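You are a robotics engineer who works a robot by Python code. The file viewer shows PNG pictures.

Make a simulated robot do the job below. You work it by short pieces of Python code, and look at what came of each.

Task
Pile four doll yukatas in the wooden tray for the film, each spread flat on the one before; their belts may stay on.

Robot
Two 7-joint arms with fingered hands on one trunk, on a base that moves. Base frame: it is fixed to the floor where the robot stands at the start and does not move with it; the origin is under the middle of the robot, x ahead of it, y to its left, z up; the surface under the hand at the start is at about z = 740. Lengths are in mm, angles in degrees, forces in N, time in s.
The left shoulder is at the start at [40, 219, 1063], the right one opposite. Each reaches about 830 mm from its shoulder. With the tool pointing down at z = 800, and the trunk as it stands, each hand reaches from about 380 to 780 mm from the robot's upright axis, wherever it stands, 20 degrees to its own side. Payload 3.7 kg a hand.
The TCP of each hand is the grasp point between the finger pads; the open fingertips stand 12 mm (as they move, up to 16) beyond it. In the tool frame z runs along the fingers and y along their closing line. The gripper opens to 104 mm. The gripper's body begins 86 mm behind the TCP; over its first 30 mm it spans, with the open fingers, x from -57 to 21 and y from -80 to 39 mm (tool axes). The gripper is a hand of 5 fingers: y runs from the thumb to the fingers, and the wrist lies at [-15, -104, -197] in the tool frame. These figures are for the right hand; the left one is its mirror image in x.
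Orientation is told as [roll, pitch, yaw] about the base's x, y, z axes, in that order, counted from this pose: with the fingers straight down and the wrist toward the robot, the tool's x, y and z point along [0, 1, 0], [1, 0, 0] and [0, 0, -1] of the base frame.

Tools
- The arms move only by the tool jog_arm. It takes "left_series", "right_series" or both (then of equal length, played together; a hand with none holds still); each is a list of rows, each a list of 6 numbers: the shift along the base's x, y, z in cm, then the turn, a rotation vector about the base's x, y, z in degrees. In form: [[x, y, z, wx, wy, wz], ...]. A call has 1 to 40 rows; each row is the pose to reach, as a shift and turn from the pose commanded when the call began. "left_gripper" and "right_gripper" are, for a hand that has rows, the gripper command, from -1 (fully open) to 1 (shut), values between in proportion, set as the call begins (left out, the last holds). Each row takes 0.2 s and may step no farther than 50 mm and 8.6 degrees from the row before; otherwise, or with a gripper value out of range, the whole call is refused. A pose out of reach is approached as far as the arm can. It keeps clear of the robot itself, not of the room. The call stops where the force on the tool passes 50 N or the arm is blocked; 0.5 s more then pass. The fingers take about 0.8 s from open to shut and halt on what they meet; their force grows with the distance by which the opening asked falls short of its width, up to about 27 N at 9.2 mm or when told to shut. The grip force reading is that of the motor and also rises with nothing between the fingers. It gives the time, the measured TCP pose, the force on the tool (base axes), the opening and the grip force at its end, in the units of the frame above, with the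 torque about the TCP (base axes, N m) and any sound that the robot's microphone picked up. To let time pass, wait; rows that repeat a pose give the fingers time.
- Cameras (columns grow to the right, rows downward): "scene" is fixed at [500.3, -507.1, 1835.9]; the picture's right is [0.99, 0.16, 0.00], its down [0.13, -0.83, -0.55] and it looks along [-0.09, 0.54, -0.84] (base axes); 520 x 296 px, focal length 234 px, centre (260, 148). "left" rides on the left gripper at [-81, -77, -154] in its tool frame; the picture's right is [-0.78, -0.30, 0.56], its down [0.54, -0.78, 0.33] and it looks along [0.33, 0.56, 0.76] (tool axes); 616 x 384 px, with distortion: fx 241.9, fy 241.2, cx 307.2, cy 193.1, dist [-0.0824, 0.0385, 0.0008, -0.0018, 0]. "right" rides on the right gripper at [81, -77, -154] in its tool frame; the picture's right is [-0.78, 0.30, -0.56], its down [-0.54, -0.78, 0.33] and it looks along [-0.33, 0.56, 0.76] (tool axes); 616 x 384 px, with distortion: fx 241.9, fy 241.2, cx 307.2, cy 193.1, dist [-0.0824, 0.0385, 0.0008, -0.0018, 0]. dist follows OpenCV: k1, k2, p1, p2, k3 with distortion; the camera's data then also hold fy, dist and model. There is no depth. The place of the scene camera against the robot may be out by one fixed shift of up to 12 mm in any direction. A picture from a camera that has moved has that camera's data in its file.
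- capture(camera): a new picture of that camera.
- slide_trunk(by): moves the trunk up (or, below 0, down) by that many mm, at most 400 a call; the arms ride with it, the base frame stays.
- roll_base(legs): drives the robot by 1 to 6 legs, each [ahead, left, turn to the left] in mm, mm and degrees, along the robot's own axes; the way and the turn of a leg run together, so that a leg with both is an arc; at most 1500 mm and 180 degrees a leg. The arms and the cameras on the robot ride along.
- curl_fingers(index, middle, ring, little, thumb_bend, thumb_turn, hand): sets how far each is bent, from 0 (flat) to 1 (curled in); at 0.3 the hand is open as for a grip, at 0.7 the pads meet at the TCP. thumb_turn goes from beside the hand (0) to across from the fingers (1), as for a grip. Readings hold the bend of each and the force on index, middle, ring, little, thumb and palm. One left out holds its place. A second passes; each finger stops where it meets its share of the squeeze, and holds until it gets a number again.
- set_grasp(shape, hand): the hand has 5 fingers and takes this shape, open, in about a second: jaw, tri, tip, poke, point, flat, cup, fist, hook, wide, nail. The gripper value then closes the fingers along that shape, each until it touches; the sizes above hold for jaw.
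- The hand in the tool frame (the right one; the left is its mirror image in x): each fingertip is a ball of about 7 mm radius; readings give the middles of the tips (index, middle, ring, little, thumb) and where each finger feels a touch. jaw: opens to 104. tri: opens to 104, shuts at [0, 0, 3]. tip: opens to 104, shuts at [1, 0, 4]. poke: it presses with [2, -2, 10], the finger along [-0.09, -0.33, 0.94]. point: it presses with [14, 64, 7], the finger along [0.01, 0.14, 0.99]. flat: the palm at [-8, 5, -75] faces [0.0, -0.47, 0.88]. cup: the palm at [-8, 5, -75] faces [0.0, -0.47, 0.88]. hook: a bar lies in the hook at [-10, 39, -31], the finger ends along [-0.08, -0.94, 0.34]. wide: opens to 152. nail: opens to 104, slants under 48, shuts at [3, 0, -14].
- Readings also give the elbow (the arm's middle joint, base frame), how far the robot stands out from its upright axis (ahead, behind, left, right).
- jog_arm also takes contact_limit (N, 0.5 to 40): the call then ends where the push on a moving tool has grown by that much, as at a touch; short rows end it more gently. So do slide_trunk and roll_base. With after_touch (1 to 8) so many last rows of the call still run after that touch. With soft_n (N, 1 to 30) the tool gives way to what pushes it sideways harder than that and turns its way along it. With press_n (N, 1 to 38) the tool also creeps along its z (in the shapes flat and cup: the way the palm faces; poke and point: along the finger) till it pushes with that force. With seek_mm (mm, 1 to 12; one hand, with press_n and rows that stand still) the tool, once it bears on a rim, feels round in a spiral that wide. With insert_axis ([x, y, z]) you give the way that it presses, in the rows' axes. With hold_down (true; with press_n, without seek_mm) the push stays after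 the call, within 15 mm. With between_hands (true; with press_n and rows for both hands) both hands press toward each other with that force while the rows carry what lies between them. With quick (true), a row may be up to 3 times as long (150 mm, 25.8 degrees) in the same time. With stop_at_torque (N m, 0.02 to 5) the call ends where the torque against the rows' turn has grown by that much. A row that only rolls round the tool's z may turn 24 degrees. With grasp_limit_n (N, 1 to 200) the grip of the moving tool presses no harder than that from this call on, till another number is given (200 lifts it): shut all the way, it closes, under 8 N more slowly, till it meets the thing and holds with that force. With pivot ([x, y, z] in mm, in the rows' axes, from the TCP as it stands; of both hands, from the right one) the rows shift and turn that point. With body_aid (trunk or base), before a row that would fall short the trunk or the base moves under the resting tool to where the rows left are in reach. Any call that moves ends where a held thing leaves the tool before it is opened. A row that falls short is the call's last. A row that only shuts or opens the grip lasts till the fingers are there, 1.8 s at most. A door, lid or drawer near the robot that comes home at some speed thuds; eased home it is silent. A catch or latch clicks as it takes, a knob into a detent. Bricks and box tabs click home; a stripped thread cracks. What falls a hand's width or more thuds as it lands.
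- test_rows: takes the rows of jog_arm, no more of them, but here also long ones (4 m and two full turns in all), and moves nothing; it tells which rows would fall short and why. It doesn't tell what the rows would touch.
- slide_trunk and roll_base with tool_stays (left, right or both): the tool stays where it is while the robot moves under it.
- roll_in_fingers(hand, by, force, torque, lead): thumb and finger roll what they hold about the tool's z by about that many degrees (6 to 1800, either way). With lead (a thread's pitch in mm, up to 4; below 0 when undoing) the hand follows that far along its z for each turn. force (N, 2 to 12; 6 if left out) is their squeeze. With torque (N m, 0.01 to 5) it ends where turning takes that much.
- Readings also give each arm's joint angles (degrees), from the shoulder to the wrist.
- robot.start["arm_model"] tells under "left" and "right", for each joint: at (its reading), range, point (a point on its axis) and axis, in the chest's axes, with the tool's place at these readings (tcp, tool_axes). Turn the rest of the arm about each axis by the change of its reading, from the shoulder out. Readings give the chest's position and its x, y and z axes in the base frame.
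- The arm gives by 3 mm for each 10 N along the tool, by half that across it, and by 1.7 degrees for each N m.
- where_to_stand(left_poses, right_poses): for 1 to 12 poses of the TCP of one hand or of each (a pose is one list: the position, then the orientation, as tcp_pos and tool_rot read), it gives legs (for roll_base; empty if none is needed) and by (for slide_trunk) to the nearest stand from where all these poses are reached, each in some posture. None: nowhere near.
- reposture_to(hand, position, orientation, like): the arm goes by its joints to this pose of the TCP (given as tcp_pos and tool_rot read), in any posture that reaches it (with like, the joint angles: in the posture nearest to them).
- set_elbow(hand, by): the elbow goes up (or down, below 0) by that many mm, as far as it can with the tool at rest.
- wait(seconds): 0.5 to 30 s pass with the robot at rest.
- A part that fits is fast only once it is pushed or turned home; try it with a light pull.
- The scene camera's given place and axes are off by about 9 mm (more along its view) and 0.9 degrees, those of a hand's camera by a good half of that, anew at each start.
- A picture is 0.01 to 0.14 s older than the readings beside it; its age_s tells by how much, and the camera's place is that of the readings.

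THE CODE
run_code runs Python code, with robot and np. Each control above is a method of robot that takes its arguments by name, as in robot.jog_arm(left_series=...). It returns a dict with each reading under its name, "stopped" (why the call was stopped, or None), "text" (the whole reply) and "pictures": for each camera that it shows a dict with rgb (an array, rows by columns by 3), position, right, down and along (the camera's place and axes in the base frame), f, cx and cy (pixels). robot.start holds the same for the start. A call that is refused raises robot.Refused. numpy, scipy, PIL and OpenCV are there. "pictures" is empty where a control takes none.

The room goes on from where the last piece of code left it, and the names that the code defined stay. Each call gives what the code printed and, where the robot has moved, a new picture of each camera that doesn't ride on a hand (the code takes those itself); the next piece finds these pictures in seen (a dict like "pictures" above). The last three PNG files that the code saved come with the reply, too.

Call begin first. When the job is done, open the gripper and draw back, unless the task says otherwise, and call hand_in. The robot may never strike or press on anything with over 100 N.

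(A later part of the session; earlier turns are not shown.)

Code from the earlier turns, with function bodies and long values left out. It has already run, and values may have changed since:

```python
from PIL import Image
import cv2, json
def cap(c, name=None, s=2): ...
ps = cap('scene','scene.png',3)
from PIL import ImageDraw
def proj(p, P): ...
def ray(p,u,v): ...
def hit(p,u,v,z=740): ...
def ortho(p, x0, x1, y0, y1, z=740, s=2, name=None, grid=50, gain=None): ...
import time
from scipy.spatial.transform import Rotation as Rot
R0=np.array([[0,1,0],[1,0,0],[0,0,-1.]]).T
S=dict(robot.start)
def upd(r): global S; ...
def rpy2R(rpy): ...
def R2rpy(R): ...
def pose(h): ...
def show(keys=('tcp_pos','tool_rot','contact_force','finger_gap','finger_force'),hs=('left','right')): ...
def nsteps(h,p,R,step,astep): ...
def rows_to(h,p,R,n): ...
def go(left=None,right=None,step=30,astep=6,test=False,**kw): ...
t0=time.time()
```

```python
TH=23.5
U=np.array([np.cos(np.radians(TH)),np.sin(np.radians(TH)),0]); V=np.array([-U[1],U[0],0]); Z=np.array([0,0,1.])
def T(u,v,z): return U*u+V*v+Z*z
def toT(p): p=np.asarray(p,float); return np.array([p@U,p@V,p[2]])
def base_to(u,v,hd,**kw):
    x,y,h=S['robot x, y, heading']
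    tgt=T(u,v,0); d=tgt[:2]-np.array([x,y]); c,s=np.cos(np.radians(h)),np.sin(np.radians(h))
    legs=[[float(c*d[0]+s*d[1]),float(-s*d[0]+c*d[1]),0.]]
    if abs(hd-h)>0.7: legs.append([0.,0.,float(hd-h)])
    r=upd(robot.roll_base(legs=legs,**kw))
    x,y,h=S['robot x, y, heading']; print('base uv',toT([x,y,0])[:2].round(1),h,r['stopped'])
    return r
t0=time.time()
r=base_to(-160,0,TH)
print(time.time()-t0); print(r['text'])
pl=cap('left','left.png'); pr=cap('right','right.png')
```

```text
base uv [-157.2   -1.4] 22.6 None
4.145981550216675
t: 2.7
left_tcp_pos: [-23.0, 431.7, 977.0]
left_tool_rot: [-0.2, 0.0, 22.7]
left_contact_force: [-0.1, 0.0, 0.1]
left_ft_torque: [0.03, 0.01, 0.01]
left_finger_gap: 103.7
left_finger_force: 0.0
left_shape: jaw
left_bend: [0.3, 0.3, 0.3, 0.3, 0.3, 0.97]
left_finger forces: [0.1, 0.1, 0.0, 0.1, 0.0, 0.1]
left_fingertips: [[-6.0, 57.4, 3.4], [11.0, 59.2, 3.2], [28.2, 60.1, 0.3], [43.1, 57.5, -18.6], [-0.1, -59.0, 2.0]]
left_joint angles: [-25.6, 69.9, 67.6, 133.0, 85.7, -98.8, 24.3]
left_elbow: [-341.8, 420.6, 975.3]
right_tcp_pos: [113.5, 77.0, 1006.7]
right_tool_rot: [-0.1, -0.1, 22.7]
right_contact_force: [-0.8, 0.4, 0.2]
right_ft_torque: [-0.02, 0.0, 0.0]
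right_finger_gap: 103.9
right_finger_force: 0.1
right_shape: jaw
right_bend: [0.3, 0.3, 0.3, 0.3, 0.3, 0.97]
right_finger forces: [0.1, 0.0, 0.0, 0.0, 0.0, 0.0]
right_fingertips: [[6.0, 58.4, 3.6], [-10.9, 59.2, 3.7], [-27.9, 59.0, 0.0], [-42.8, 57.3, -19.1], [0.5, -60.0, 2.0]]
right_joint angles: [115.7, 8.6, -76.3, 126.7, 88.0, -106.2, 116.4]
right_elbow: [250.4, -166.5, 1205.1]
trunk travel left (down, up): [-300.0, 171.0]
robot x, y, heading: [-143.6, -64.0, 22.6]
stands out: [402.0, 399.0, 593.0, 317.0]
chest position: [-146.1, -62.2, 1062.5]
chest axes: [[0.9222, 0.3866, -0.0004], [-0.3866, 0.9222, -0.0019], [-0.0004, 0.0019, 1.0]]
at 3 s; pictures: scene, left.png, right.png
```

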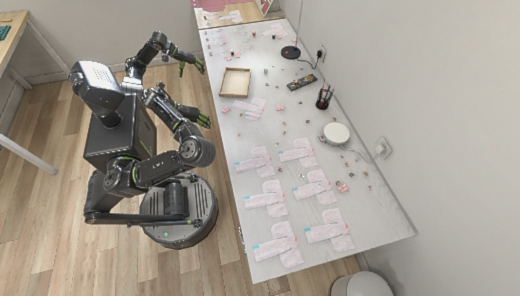

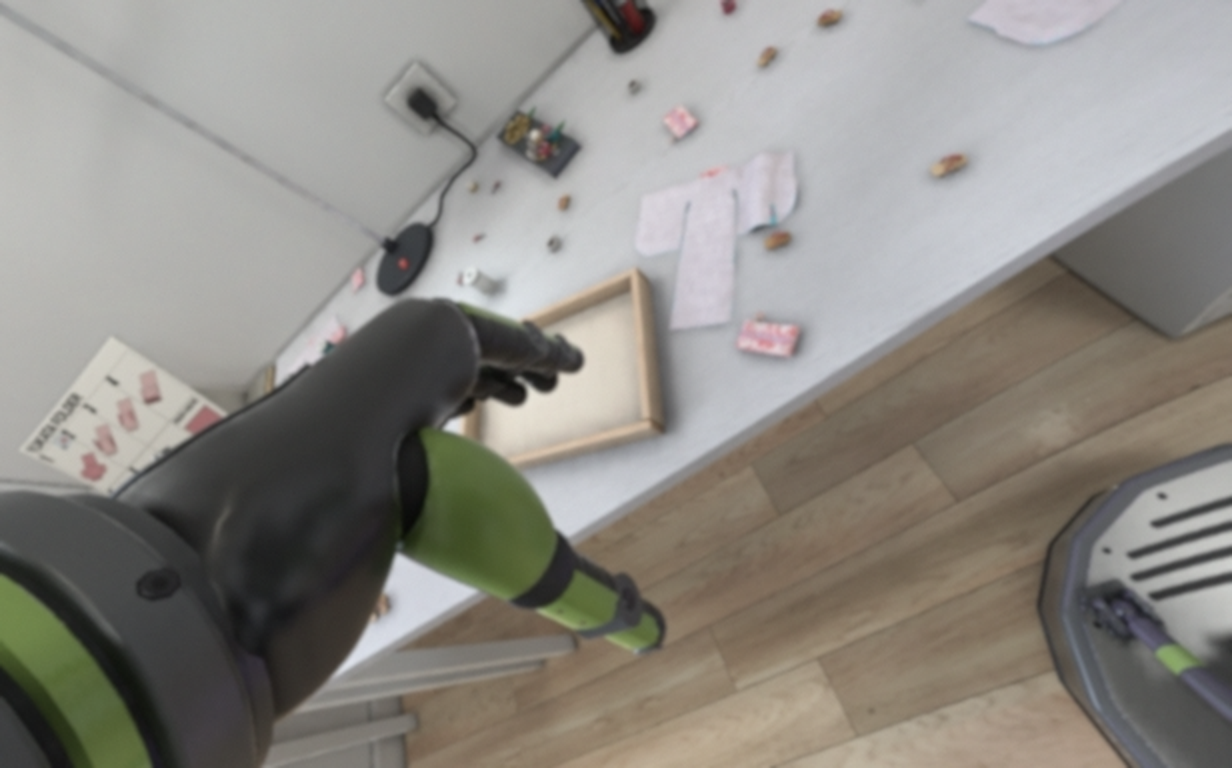

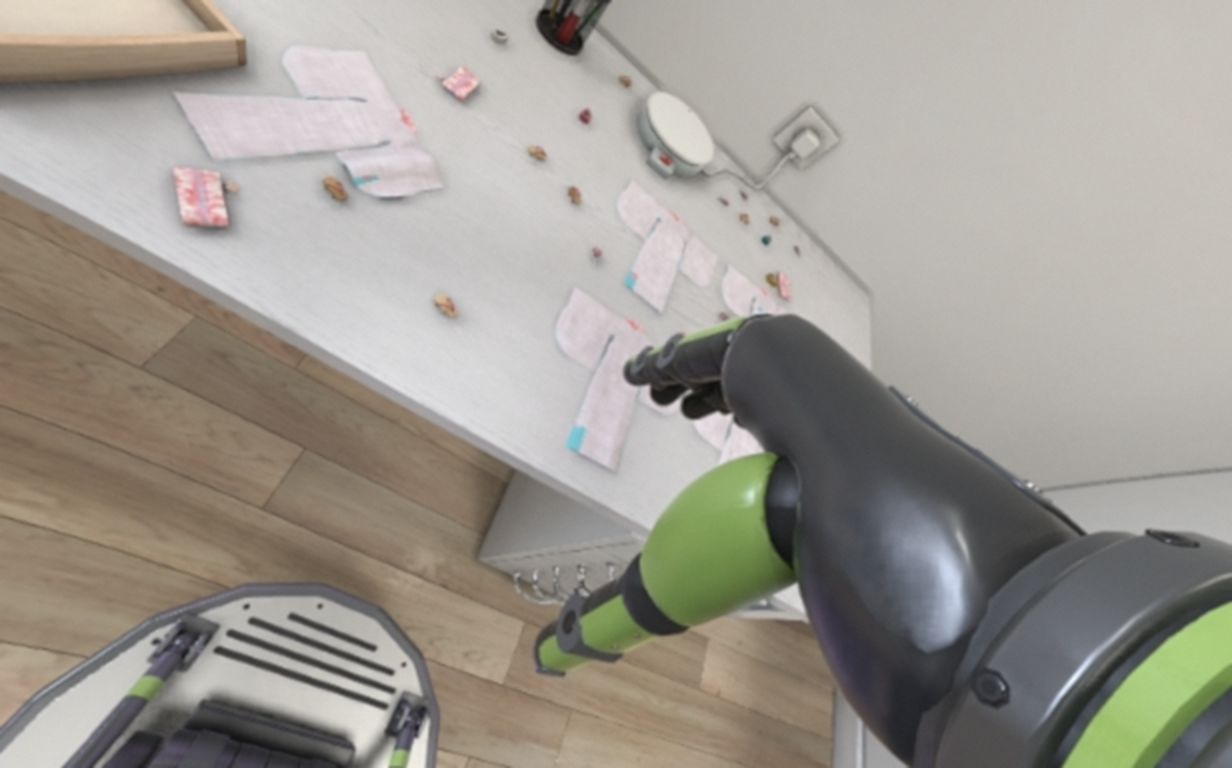

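```python
from scipy.optimize import least_squares
AM=robot.start['arm_model']
def fk(h,q,pts=False):
    m=AM[h]; R=np.eye(3); t=np.zeros(3); P=[]
    for i in range(7):
        a=np.array(m['axis'][i]); a=a/np.linalg.norm(a); p=np.array(m['point'][i])
        P.append(R@p+t)
        Ri=Rot.from_rotvec(a*np.radians(q[i]-m['at'][i])).as_matrix()
        t=R@(p-Ri@p)+t; R=R@Ri
    out=(R@np.array(m['tcp'])+t, R@np.array(m['tool_axes']).T)
    return out+(np.array(P),) if pts else out
def ik(h,p,R,q0,w=0.3,elbow=None):
    rg=np.array(AM[h]['range']); mid=rg.mean(1); half=(rg[:,1]-rg[:,0])/2
    def f(q):
        pp,RR,P=fk(h,q,True)
        r=np.r_[pp-p,Rot.from_matrix(RR@R.T).as_rotvec(degrees=True)*3,w*10*((q-mid)/half)**3]
        if elbow is not None: r=np.r_[r,0.02*(P[3][2]-elbow)]
        return r
    s=least_squares(f,np.clip(q0,rg[:,0]+1,rg[:,1]-1),bounds=(rg[:,0],rg[:,1]))
    pp,RR,P=fk(h,s.x,True)
    return s.x,np.linalg.norm(pp-p),P
rng=np.random.default_rng(0)
for yaw in (0,-30,-60,-90):
  for p in ([500,80,-110],[500,80,-310]):
    sols=[]
    for k in range(10):
        q,e,P=ik('left',np.array(p,float),rpy2R([0,0,yaw]),rng.uniform(*np.array(AM['left']['range']).T))
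        if e<3 and not any(np.abs(q-s).max()<10 for s in sols):
            sols.append(q); print(yaw,p,q.round(),'elbow',P[3].round())
```

```text
0 [500, 80, -110] [108.  33. -96. 109.  70. -81.  79.] elbow [303. 374.  86.]
0 [500, 80, -110] [-66. 147.  77. 110.  73. -75.  80.] elbow [294. 373. 110.]
0 [500, 80, -110] [ -66.  147.   77.  110. -107.   75. -100.] elbow [294. 373. 110.]
0 [500, 80, -110] [ 112.   33. -100.  109. -108.   77. -100.] elbow [298. 371. 103.]
0 [500, 80, -310] [ 70.  33. -87. 108.  35. -79.  79.] elbow [301. 372. -94.]
0 [500, 80, -310] [  85.   31. -105.  108. -139.   70.  -90.] elbow [319. 366. -30.]
-30 [500, 80, -110] [ 105.   40.  -92.  108. -101.   65. -138.] elbow [286. 407.  65.]
-30 [500, 80, -110] [-54. 145.  60. 107.  91. -45.  44.] elbow [262. 386. 152.]
-30 [500, 80, -310] [ 60.  38. -73. 106.  45. -63.  38.] elbow [ 269.  399. -123.]
-30 [500, 80, -310] [  81.   39. -100.  106. -130.   50. -128.] elbow [294. 403. -43.]
-60 [500, 80, -110] [ 90.  40. -74.  98.  93. -69.  -2.] elbow [295. 406.   6.]
-60 [500, 80, -110] [-50. 147.  50.  98. -46.  36. 161.] elbow [259. 377. 166.]
-60 [500, 80, -110] [ 121.   38. -118.   98.  -60.   44.  169.] elbow [269. 396. 130.]
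-60 [500, 80, -310] [ 103.   32. -131.   99.  -91.   18. -172.] elbow [312. 373.  51.]
-60 [500, 80, -310] [ 59.  38. -67.  96.  72. -58.  -9.] elbow [ 267.  398. -128.]
-60 [500, 80, -310] [  39.   25.  -36.   96. -124.   79.  160.] elbow [ 238.  339. -216.]
-90 [500, 80, -110] [104.  36. -95.  83. -53.  67. 133.] elbow [302. 385.  63.]
-90 [500, 80, -110] [-65. 147.  67.  83. 142. -60. -55.] elbow [293. 375. 110.]
-90 [500, 80, -110] [ 88.  34. -71.  83. 110. -79. -40.] elbow [313. 379.  -0.]
-90 [500, 80, -110] [-64. 147.  66.  83. -37.  59. 124.] elbow [292. 374. 113.]
-90 [500, 80, -310] [ 62.  32. -67.  81.  94. -68. -51.] elbow [ 289.  372. -120.]
-90 [500, 80, -310] [ 74.  35. -86.  81. -73.  58. 126.] elbow [302. 382. -72.]
at 3 s; pictures: none, as the robot has not moved
```

```python
def chest():
    return np.array(S['chest position'],float), np.array(S['chest axes'],float).T
def ikw(h,p,rpy,q0=None,**kw):
    c,Rc=chest()
    R=np.array(rpy) if np.shape(rpy)==(3,3) else rpy2R(rpy)
    q,e,P=ik(h,Rc.T@(np.array(p)-c),Rc.T@R,np.array(S[h+'_joint angles'] if q0 is None else q0,float),**kw)
    return q,e,(P@Rc.T+c)
r=upd(robot.slide_trunk(by=80)); show()
for h,sg in (('left',1),('right',-1)):
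    p=T(-157+480,sg*200,1000); o=[0,0,TH-sg*30]
    q,e,P=ikw(h,p,o,[70,38,-75,106,60,-63,38]); print(h,q.round(),e,P[3].round())
    try:
        r=upd(robot.reposture_to(hand=h,position=p.tolist(),orientation=o,like=q.tolist()))
    except robot.Refused as ex: print(ex)
    print(S[h+'_joint angles'],S[h+'_elbow'])
show()
```

```text
t 4.3 stopped None base [-143.6, -64.0, 22.6]
  left {'tcp_pos': [-23.0, 431.0, 1055.7], 'tool_rot': [-0.2, 0.1, 22.7], 'contact_force': [0.4, 0.0, -0.3], 'finger_gap': 103.7, 'finger_force': 0.1}
  right {'tcp_pos': [112.4, 77.2, 1086.5], 'tool_rot': [-0.1, 0.0, 22.7], 'contact_force': [0.3, 0.2, 0.1], 'finger_gap': 103.9, 'finger_force': 0.2}
left [ 86.  62. -74. 115.  78. -68.  26.] 0.006620761887248742 [-142.  468. 1135.]
[85.5, 61.4, -73.8, 115.0, 77.9, -68.4, 26.0] [-141.9, 469.2, 1138.1]
right [ 86.  59. -75. 114.  78. -68.  25.] 0.005972797626003526 [ 244. -423. 1137.]
[86.0, 59.3, -75.7, 113.6, 77.5, -66.9, 25.4] [243.9, -425.4, 1143.0]
t 12.0 stopped None base [-143.6, -64.0, 22.6]
  left {'tcp_pos': [217.1, 311.3, 999.8], 'tool_rot': [-0.3, 0.1, -6.3], 'contact_force': [-0.3, -0.6, 0.9], 'finger_gap': 103.7, 'finger_force': 0.0}
  right {'tcp_pos': [377.7, -53.8, 998.8], 'tool_rot': [0.3, 0.1, 53.4], 'contact_force': [0.6, 0.3, -0.8], 'finger_gap': 103.9, 'finger_force': 0.1}
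at 12 s; pictures: scene
```

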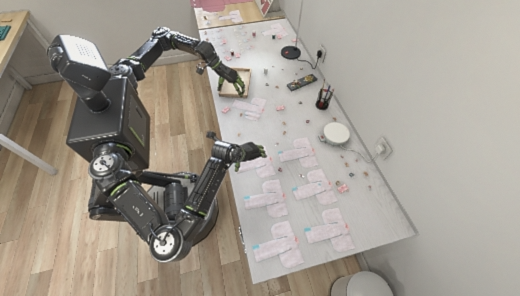

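```python
r=base_to(-140,560,TH)
show()
pl=cap('left','left.png'); pr=cap('right','right.png')
views=[pl,pr]
```

```text
base uv [-145.9  563. ] 23.3 None
t 15.8 stopped None base [-358.3, 458.1, 23.3]
  left {'tcp_pos': [5.3, 837.2, 1000.1], 'tool_rot': [-0.3, 0.1, -6.0], 'contact_force': [1.0, 0.9, -0.2], 'finger_gap': 103.7, 'finger_force': 0.0}
  right {'tcp_pos': [168.9, 472.8, 998.4], 'tool_rot': [0.2, 0.2, 53.9], 'contact_force': [-0.5, 1.0, 0.0], 'finger_gap': 103.9, 'finger_force': 0.1}
at 16 s; pictures: scene, left.png, right.png
```

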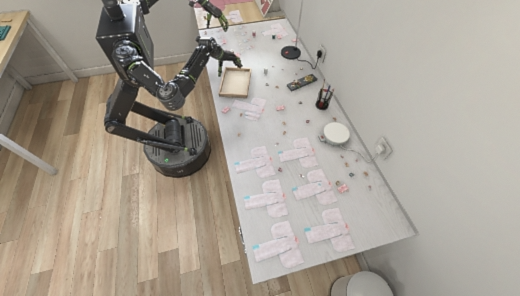

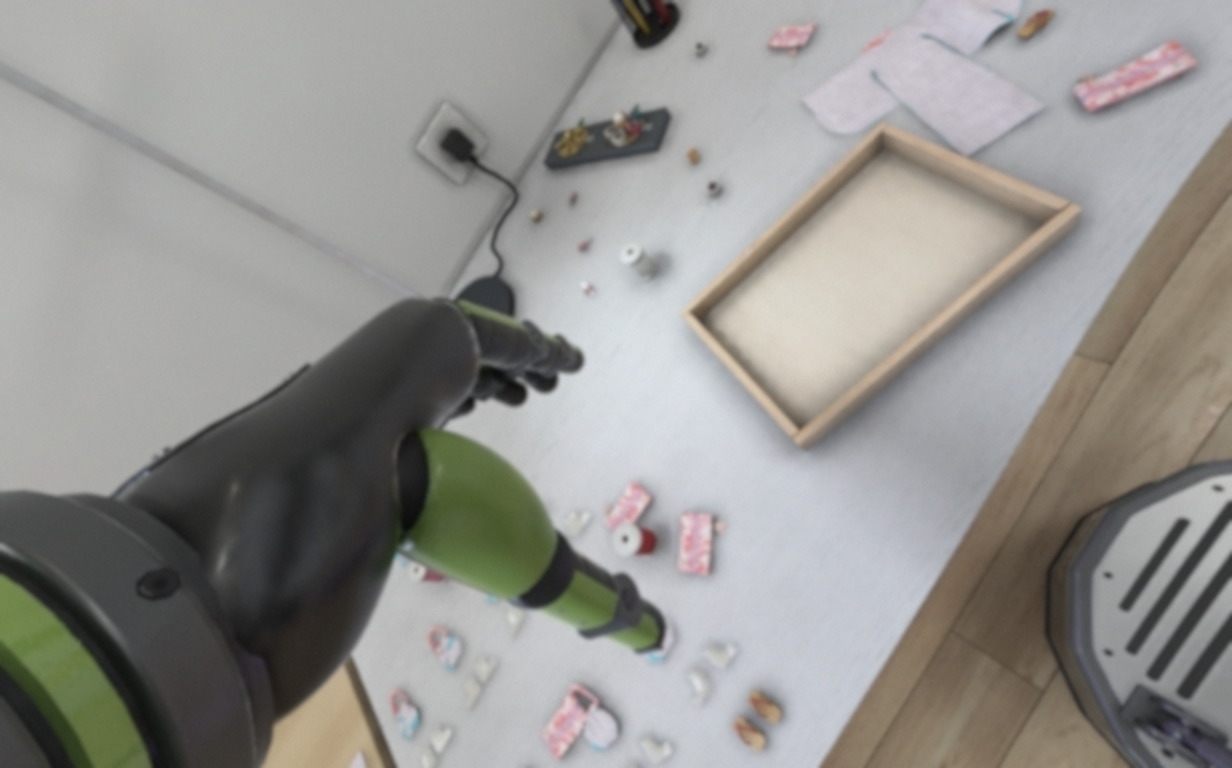

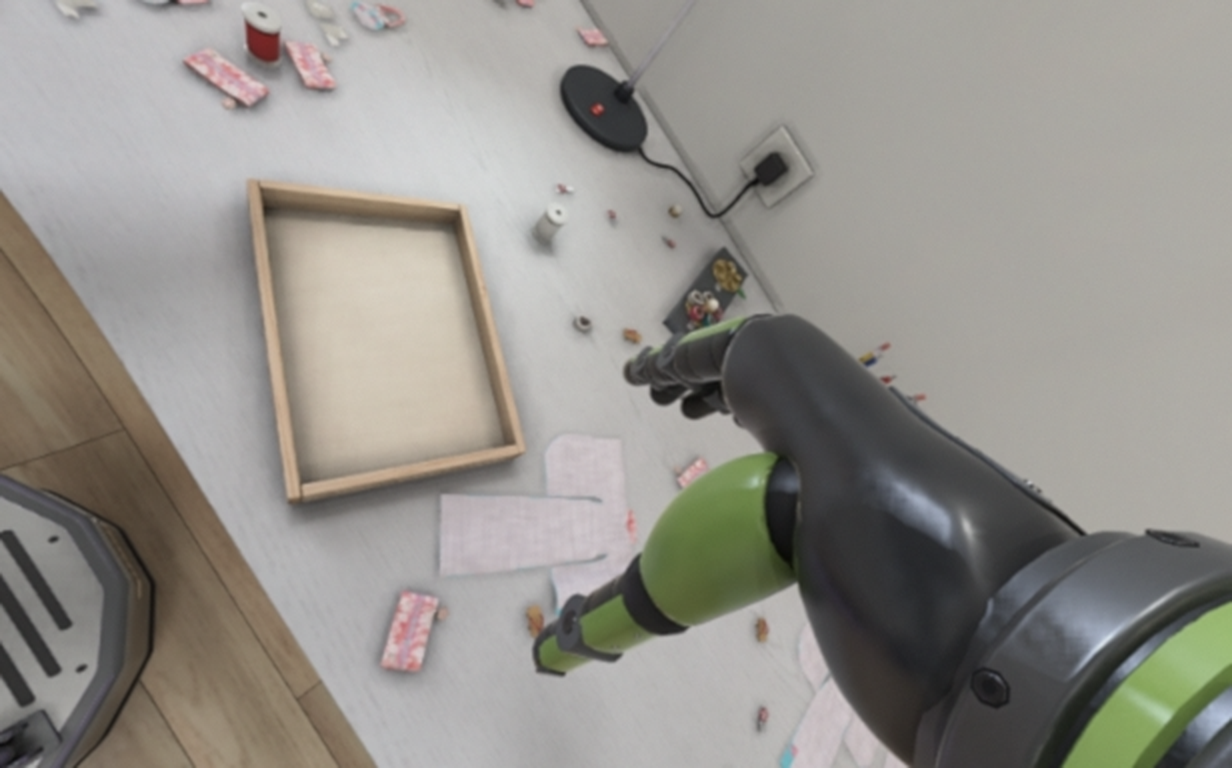

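```python
def tri(obs):
    A=np.zeros((3,3)); b=np.zeros(3); L=[]
    for p,u,v in obs:
        r=ray(p,u,v); M=np.eye(3)-np.outer(r,r); A+=M; b+=M@p['position']; L.append((M,p['position']))
    X=np.linalg.solve(A,b); return X,[round(float(np.linalg.norm(M@(X-c))),1) for M,c in L]
h2=lambda u,v:((u-0.5)/2,(v-0.5)/2)
for nm,a,b in [('far-right',(882,124),(524,449)),('near-right',(1082,208),(289,501)),('near-left',(801,445),(248,180)),('far-left',(684,313),(464,204)),
               ('hemL',(968,155),(441,494)),('hemR',(1045,106),(440,575)),('geta',(693,156),(631,336)),('collar',(877,41),(631,524))]:
    print(nm,*tri([(pl,*h2(*a)),(pr,*h2(*b))]))
ortho(pl,-30,400,380,880,z=770,s=2.4,name='o_left.png')
ortho(pr,-30,400,380,880,z=770,s=2.4,name='o_right.png')
```

```text
far-right [260.19284944 537.03408813 752.38305637] [8.4, 8.4]
near-right [ 75.85057345 518.22466526 751.34774915] [8.6, 8.6]
near-left [ 53.07802062 784.08123681 752.39345137] [6.2, 6.2]
far-left [235.27284734 797.9231298  756.98499616] [6.2, 6.2]
hemL [187.02084523 510.16446277 729.06155034] [8.4, 8.4]
hemR [179.04808089 445.2040459  725.86405011] [9.5, 9.5]
geta [444.81459419 670.88081782 727.45741483] [9.8, 9.8]
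collar [381.63056548 448.14923556 724.66452694] [8.8, 8.8]
at 16 s; pictures: o_left.png, o_right.png
```

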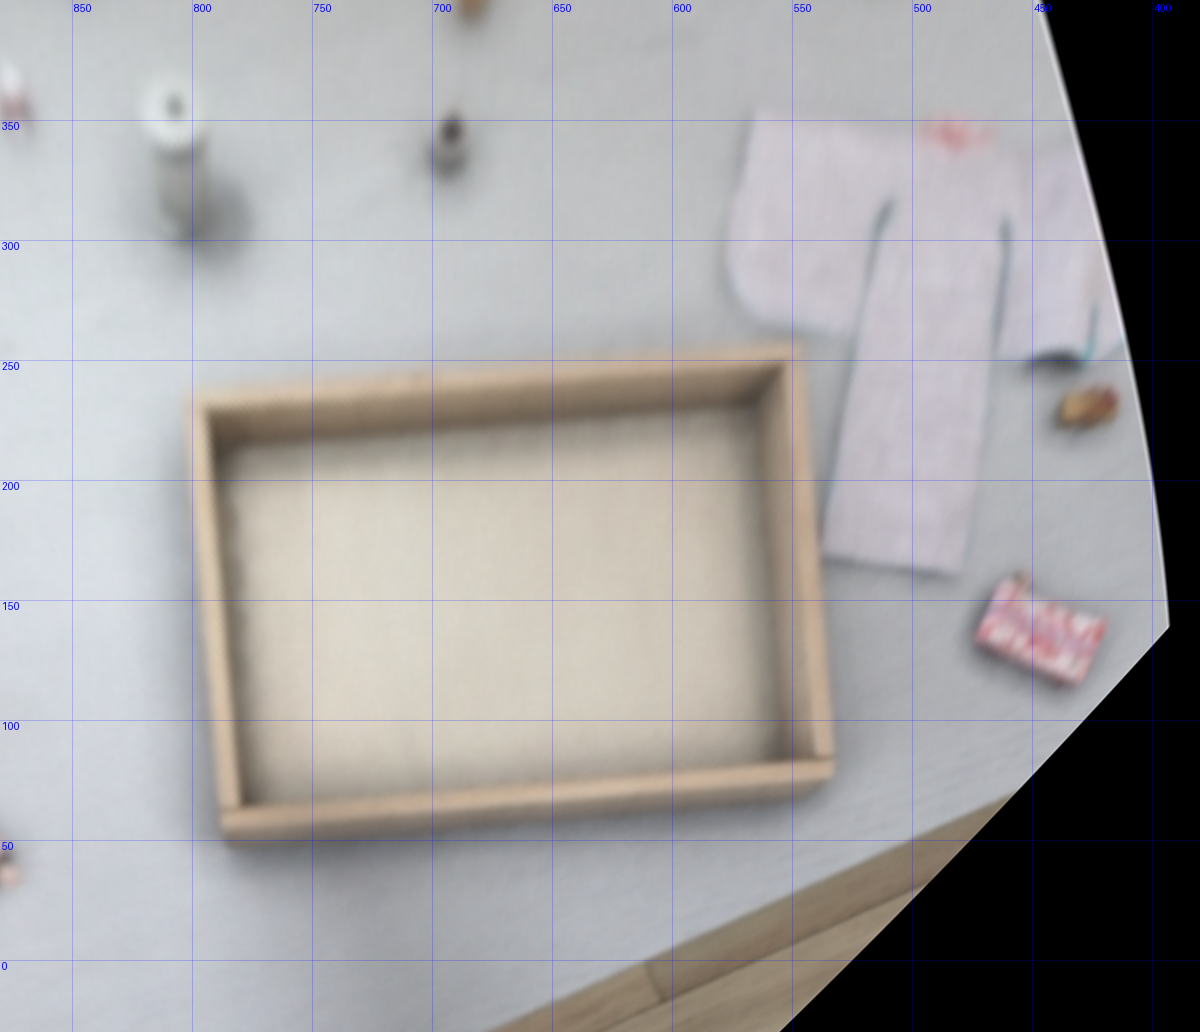

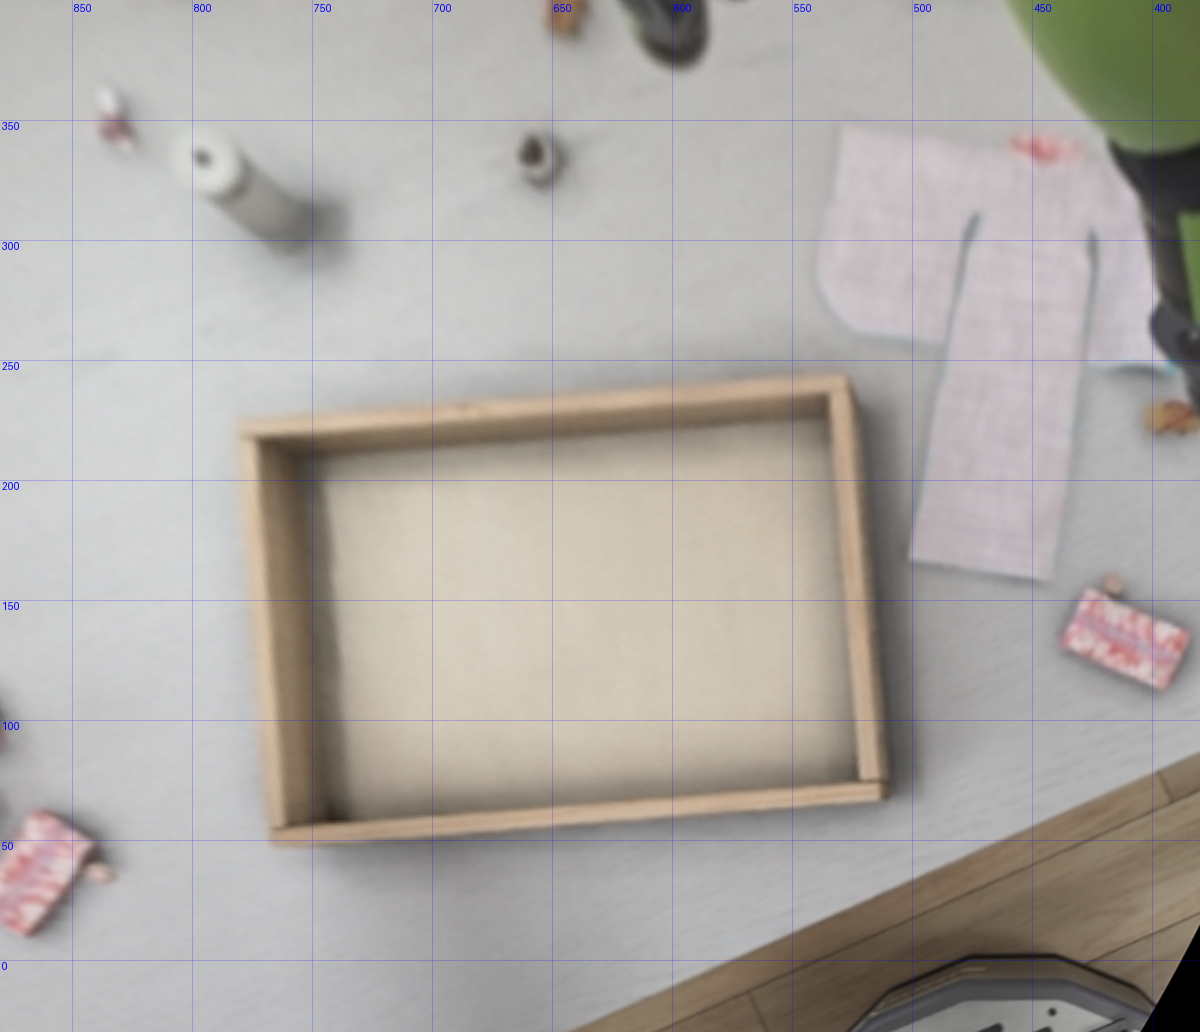

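```python
def capv(h,name=None,s=2):
    r=robot.capture(camera=h); upd(r)
    p=dict(r['pictures'][h]); p['hand']=h
    if h!='scene': p['tcp']=pose(h)
    if name: Image.fromarray(p['rgb']).resize((p['rgb'].shape[1]*s,p['rgb'].shape[0]*s), Image.LANCZOS).save(name)
    return p
print(robot.capture(camera='left')['text'])
views=[capv('left'),capv('right')]
plan=[(([90,800,920],[0,0,-30]),([190,430,920],[0,0,60])),
      (([150,760,900],[0,0,-60]),([130,400,900],[0,0,30])),
      (([130,740,980],[0,0,-10]),([260,440,1000],[0,0,90])),
      (([120,720,1040],[0,15,-20]),([170,380,1050],[0,10,45]))]
for L,R_ in plan:
    go(left=L,right=R_)
    views+= [capv('left'),capv('right')]
    print(S['left_joint angles'],S['right_joint angles'])
def sheet(ps,name,cols=2,s=1):
    h,w=ps[0]['rgb'].shape[:2]; rows=(len(ps)+cols-1)//cols
    I=Image.new('RGB',(w*cols,h*rows))
    for i,p in enumerate(ps): I.paste(Image.fromarray(p['rgb']),((i%cols)*w,(i//cols)*h))
    if s!=1: I=I.resize((int(I.width*s),int(I.height*s)),Image.LANCZOS)
    I.save(name)
sheet(views[2:],'sheet.png')
```

```text
taken
[76.5, 45.0, -76.0, 92.6, 85.6, -57.6, -8.3] [75.4, 66.0, -77.7, 110.1, 79.0, -54.2, 8.2]
!! left err [-1.6 -1.3 -3.8] None
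[75.9, 24.6, -73.1, 61.3, 102.6, -69.8, -53.6] [68.6, 71.8, -78.6, 132.3, 47.1, -66.7, 60.7]
!! left err [1.8 0.6 3. ] None
[88.2, 34.0, -81.1, 94.7, 70.9, -65.5, 30.2] [85.4, 50.6, -71.9, 74.8, 108.5, -76.2, -43.9]
[96.5, 23.6, -79.9, 79.3, 88.6, -81.8, 13.2] [95.9, 66.6, -74.9, 111.3, 88.3, -83.5, 23.8]
at 24 s; pictures: scene, sheet.png
```

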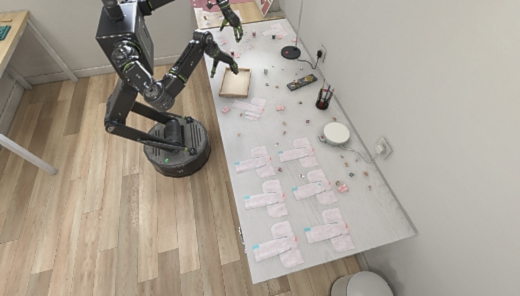

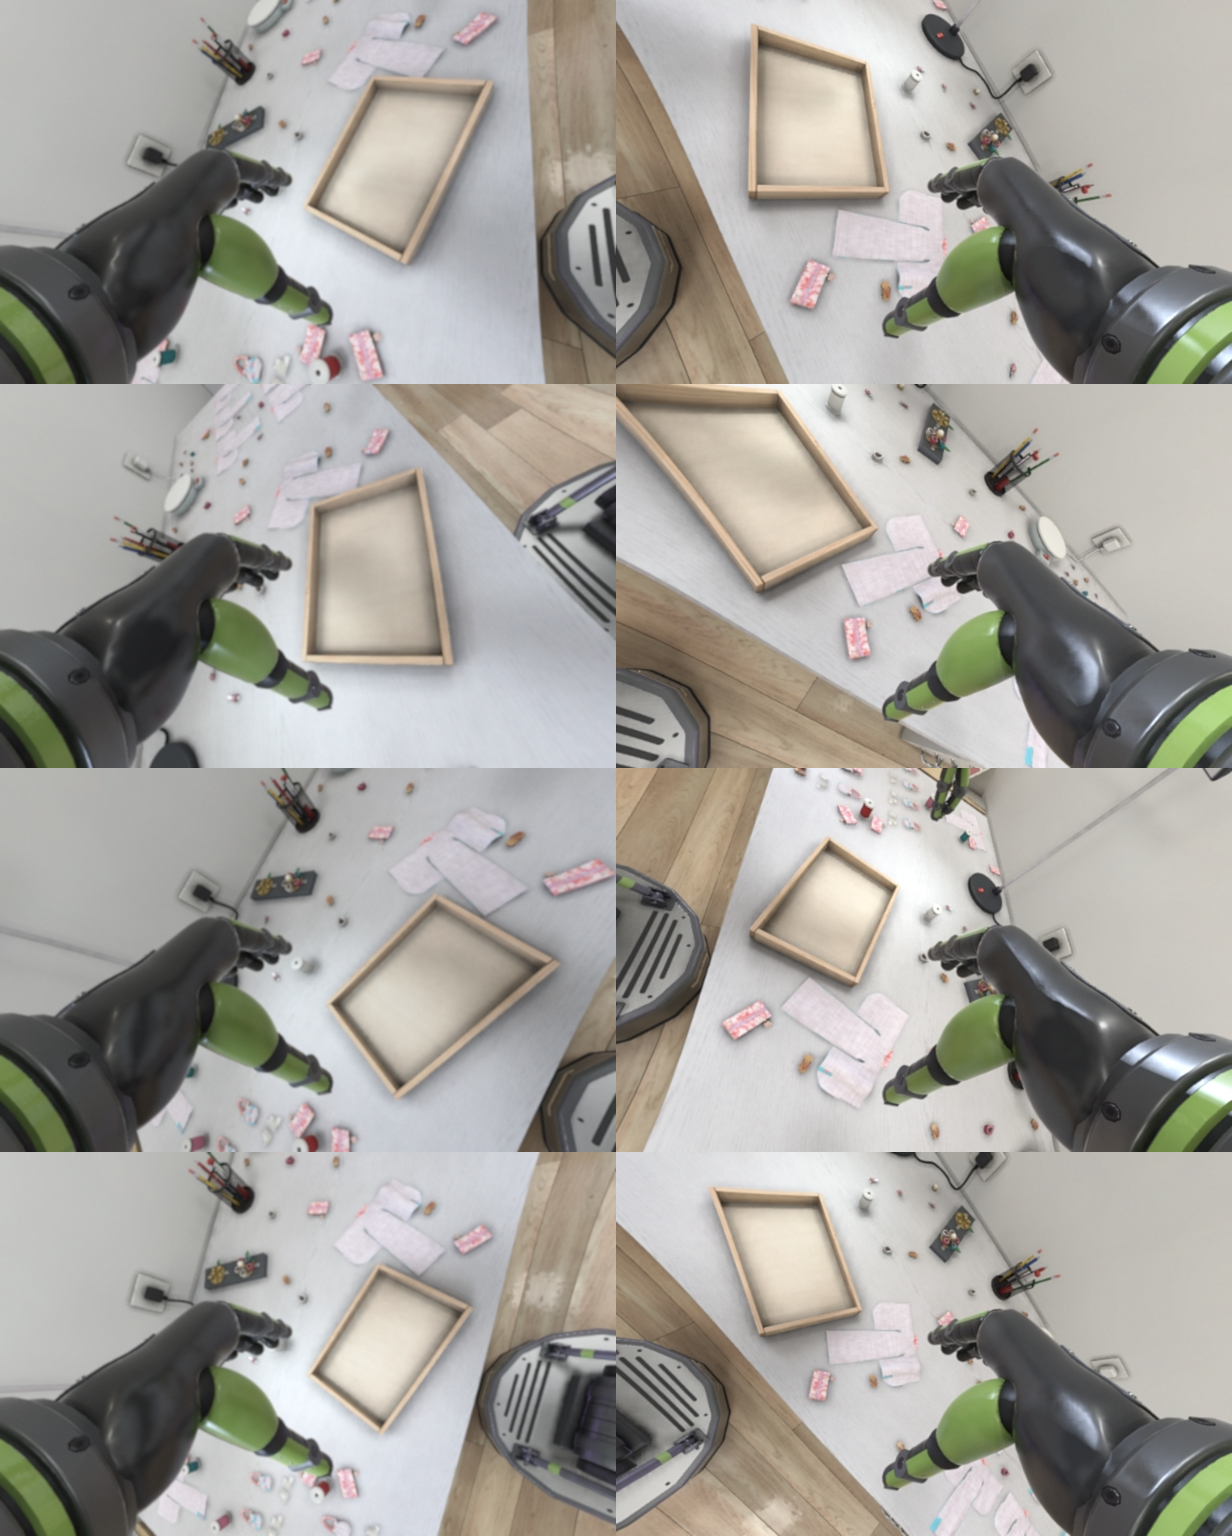

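```python
CAL={'left':np.zeros(6),'right':np.zeros(6),'scene':np.zeros(6)}
def cor(p,c=None):
    c=CAL[p['hand']] if c is None else c
    Rc=np.array([p['right'],p['down'],p['along']]).T
    q=dict(p); q['position']=p['position']+Rc@c[:3]
    Rn=Rc@Rot.from_rotvec(c[3:],degrees=True).as_matrix()
    q['right'],q['down'],q['along']=Rn.T
    return q
def patch(p,c,r=40,s=2):
    xs=np.arange(r,-r,-1/s); X,Y=np.meshgrid(c[0]+xs,c[1]+xs,indexing='ij')
    uv=proj(p,np.stack([X,Y,np.full_like(X,c[2])],-1)).astype(np.float32)
    return cv2.remap(p['rgb'],uv[...,0],uv[...,1],cv2.INTER_CUBIC),X,Y,uv
LM={'obi1':([138,425,745],50),'getaA':([445,672,744],32),'obi2':([478,500,745],50),'collar':([372,462,742],35),'getaB':([245,400,744],32),'obi3':([45,890,745],50)}
tiles=[]
for nm,(c,r) in LM.items():
    tiles.append(np.hstack([cv2.resize(patch(cor(p),c,r+10)[0],(150,150)) for p in views]))
Image.fromarray(np.vstack(tiles)).save('tiles.png')
```

```text
at 24 s; pictures: tiles.png
```

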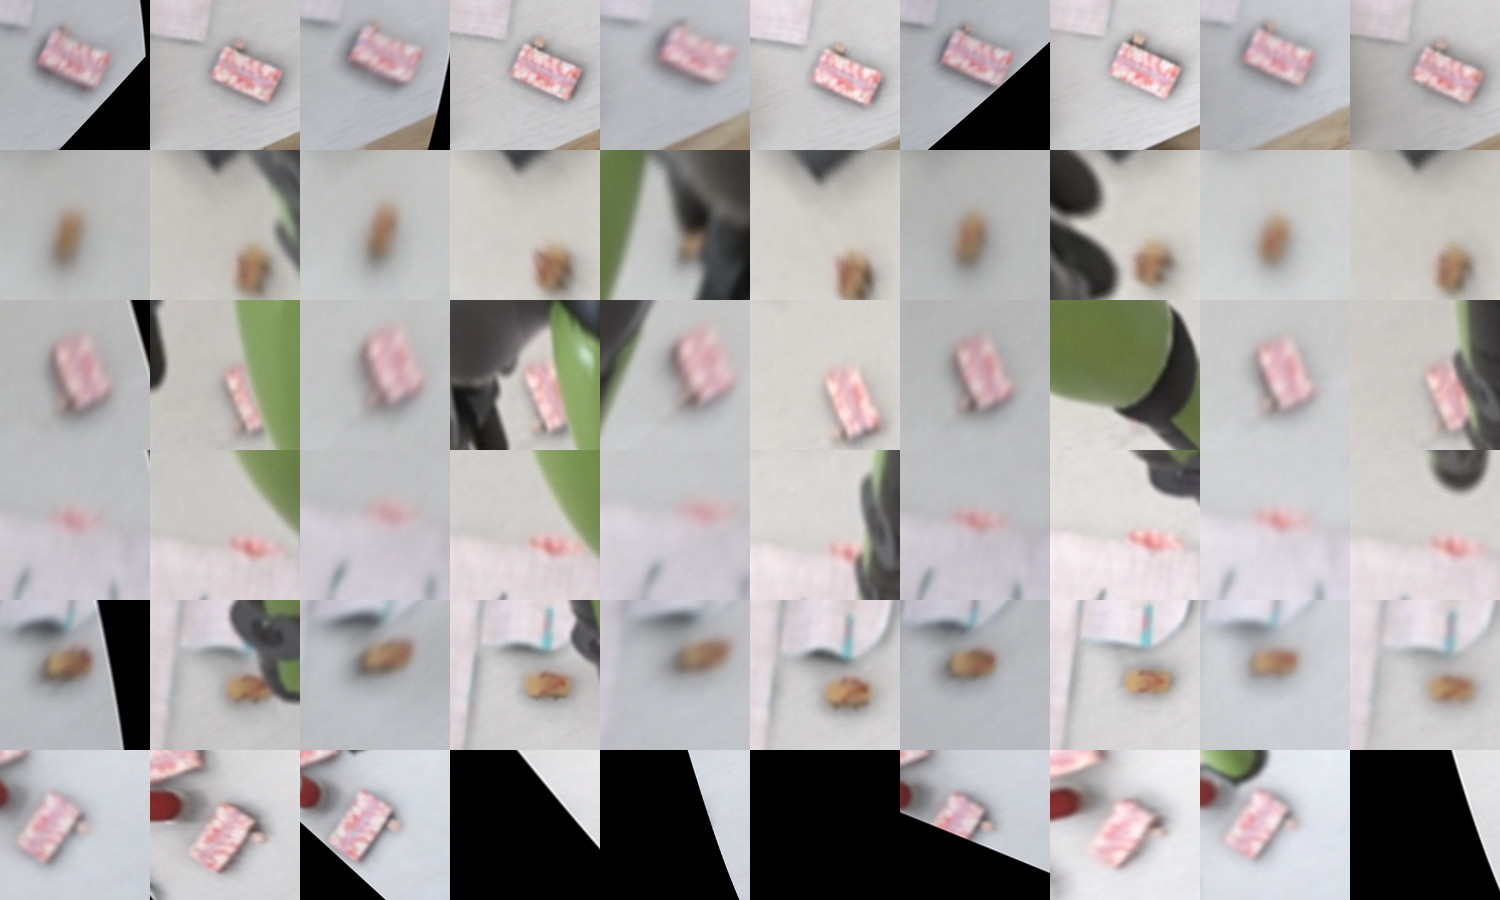

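```python
from scipy import ndimage as ndi
use={'obi1':range(10),'getaA':[0,1,2,3,6,7,8,9],'obi2':[0,2,4,5,6,8],'collar':[0,1,2,3,4,6,7,8,9],'getaB':[0,2,3,4,5,6,7,8,9],'obi3':[0,1,2,7,8]}
OBS=[]
for nm,(c,r) in LM.items():
    for i in use[nm]:
        im,X,Y,uv=patch(views[i],c,r+10)
        f=ndi.gaussian_filter(im.astype(float),(3,3,0))
        w=f[...,0]-f[...,1]; 
        if nm.startswith('geta'): w=(f[...,0]-f[...,2])*(f[...,0]>f[...,1])
        bg=np.median(w[im.sum(-1)>0]); w=w-bg
        th={'obi':0.35,'get':0.45,'col':0.5}[nm[:3]]
        cen=np.hypot(X-c[0],Y-c[1])<r
        m=w>th*w[cen].max()
        lab,n=ndi.label(m); k=np.argmax([((lab==j)&cen).sum() for j in range(1,n+1)])+1
        m=ndi.binary_fill_holes(lab==k)
        P=np.array([X[m].mean(),Y[m].mean(),c[2]])
        OBS.append((nm,i,proj(views[i],P)))
# tray corners (outer top)
tc={'fr':{0:(441,62),1:(262,224.5),2:(375,76.5),3:(889-616,192),4:(307,499-384),5:(877-616,528-384),6:(436,895-768),7:(856-616,984-768),8:(380,1264-1152),9:(862-616,1309-1152)},
    'nl':{0:(400.5,222.5),1:(124,90),2:(405,262),3:(752-616,24),4:(452,664-384),6:(397,1097-768),7:(829-616,838-768),8:(381,1431-1152),9:(710-616,1187-1152)},
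    'fl':{0:(342,156.5),1:(232,102),2:(306,207),3:(867-616,62),4:(303,661-384),5:(781-616,392-384),6:(328,1004-768),7:(899-616,886-768),8:(310,1374-1152),9:(821-616,1194-1152)},
    'nr':{0:(541,104),1:(144.5,250.5),2:(493,80),3:(749-616,193),4:(421,468-384),5:(757-616,587-384),6:(558,962-768),7:(751-616,931-768),8:(472,1309-1152),9:(762-616,1333-1152)}}
for nm,d in tc.items():
    for i,uv in d.items(): OBS.append((nm,i,np.array(uv,float)-0.5))
names=list(LM)+list(tc)
X0=np.array([LM[n][0] for n in LM]+[[250,537,770],[53,784,770],[230,790,770],[75,520,770]],float)
def res(x):
    cal={'left':x[:6],'right':x[6:12]}; X=x[12:].reshape(-1,3)
    cv=[cor(p,cal[p['hand']]) for p in views]
    r=[proj(cv[i],X[names.index(n)])-uv for n,i,uv in OBS]
    return np.r_[np.concatenate(r),x[:3]/5,x[3:6]/0.7,x[6:9]/5,x[9:12]/0.7]
s=least_squares(res,np.r_[np.zeros(12),X0.ravel()],loss='soft_l1')
print(s.x[:6].round(2),s.x[6:12].round(2))
for n,X in zip(names,s.x[12:].reshape(-1,3)): print(n,X.round(1))
rr=res(s.x)[:-12].reshape(-1,2); print('rms',np.sqrt((rr**2).mean()))
print([(OBS[k][:2],rr[k].round(1)) for k in range(len(OBS)) if np.abs(rr[k]).max()>1.5])
CAL['left']=s.x[:6].copy(); CAL['right']=s.x[6:12].copy()
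```

```text
[ 3.28  0.88 -6.54 -0.3   1.12 -0.1 ] [-0.85 -6.07 -0.3   0.14  0.07 -0.48]
obi1 [139.5 413.3 745.7]
getaA [421.7 666.  744.6]
obi2 [465.6 486.4 743.8]
collar [361.4 452.8 742. ]
getaB [239.3 392.8 746.1]
obi3 [ 31.8 901.  742.4]
fr [244.9 535.2 767.6]
nl [ 47.2 775.8 764.9]
fl [223.1 789.7 765.4]
nr [ 68.8 518.4 764.9]
rms 0.8741503157526088
[(('fr', 2), array([-1.6,  0.1])), (('fr', 4), array([5.3, 5.7])), (('fr', 7), array([ 1.2, -1.5])), (('nl', 0), array([-0.6, -2. ])), (('nl', 8), array([0.4, 2.2])), (('fl', 2), array([-1.7,  0.4])), (('fl', 4), array([ 1.7, -1.2])), (('fl', 8), array([-1.6, -0. ])), (('nr', 2), array([-0.3,  2.6])), (('nr', 8), array([ 0.2, -1.9]))]
at 24 s; pictures: none, as the robot has not moved
```

```python
def mark(p,pts,name,s=2,crop=None):
    I=Image.fromarray(p['rgb']).resize((616*s,384*s),Image.LANCZOS); D=ImageDraw.Draw(I)
    for P in pts:
        u,v=(proj(p,P)+0.5)*s; rr=7*p['f']/np.linalg.norm(P-p['position'])*s
        D.ellipse([u-rr,v-rr,u+rr,v+rr],outline=(255,0,0))
    if crop: I=I.crop([c*s for c in crop])
    if name: I.save(name)
    return I
def tips(h):
    p,R=pose(h); return np.array(S[h+'_fingertips'])@R.T+p
a=mark(cor(views[-2]),tips('left'),None,3,(200,120,400,360)); b=mark(cor(views[-1]),tips('right'),None,3,(220,120,420,360))
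I=Image.new('RGB',(1200,720)); I.paste(a,(0,0)); I.paste(b,(600,0)); I.save('tips.png')
ortho(cor(views[7]),20,400,340,820,z=741,s=2.5,name='o_right.png')
ortho(cor(views[7]),-300,600,750,1800,z=741,s=1.2,name='o_far.png')
```

```text
at 24 s; pictures: tips.png, o_right.png, o_far.png
```

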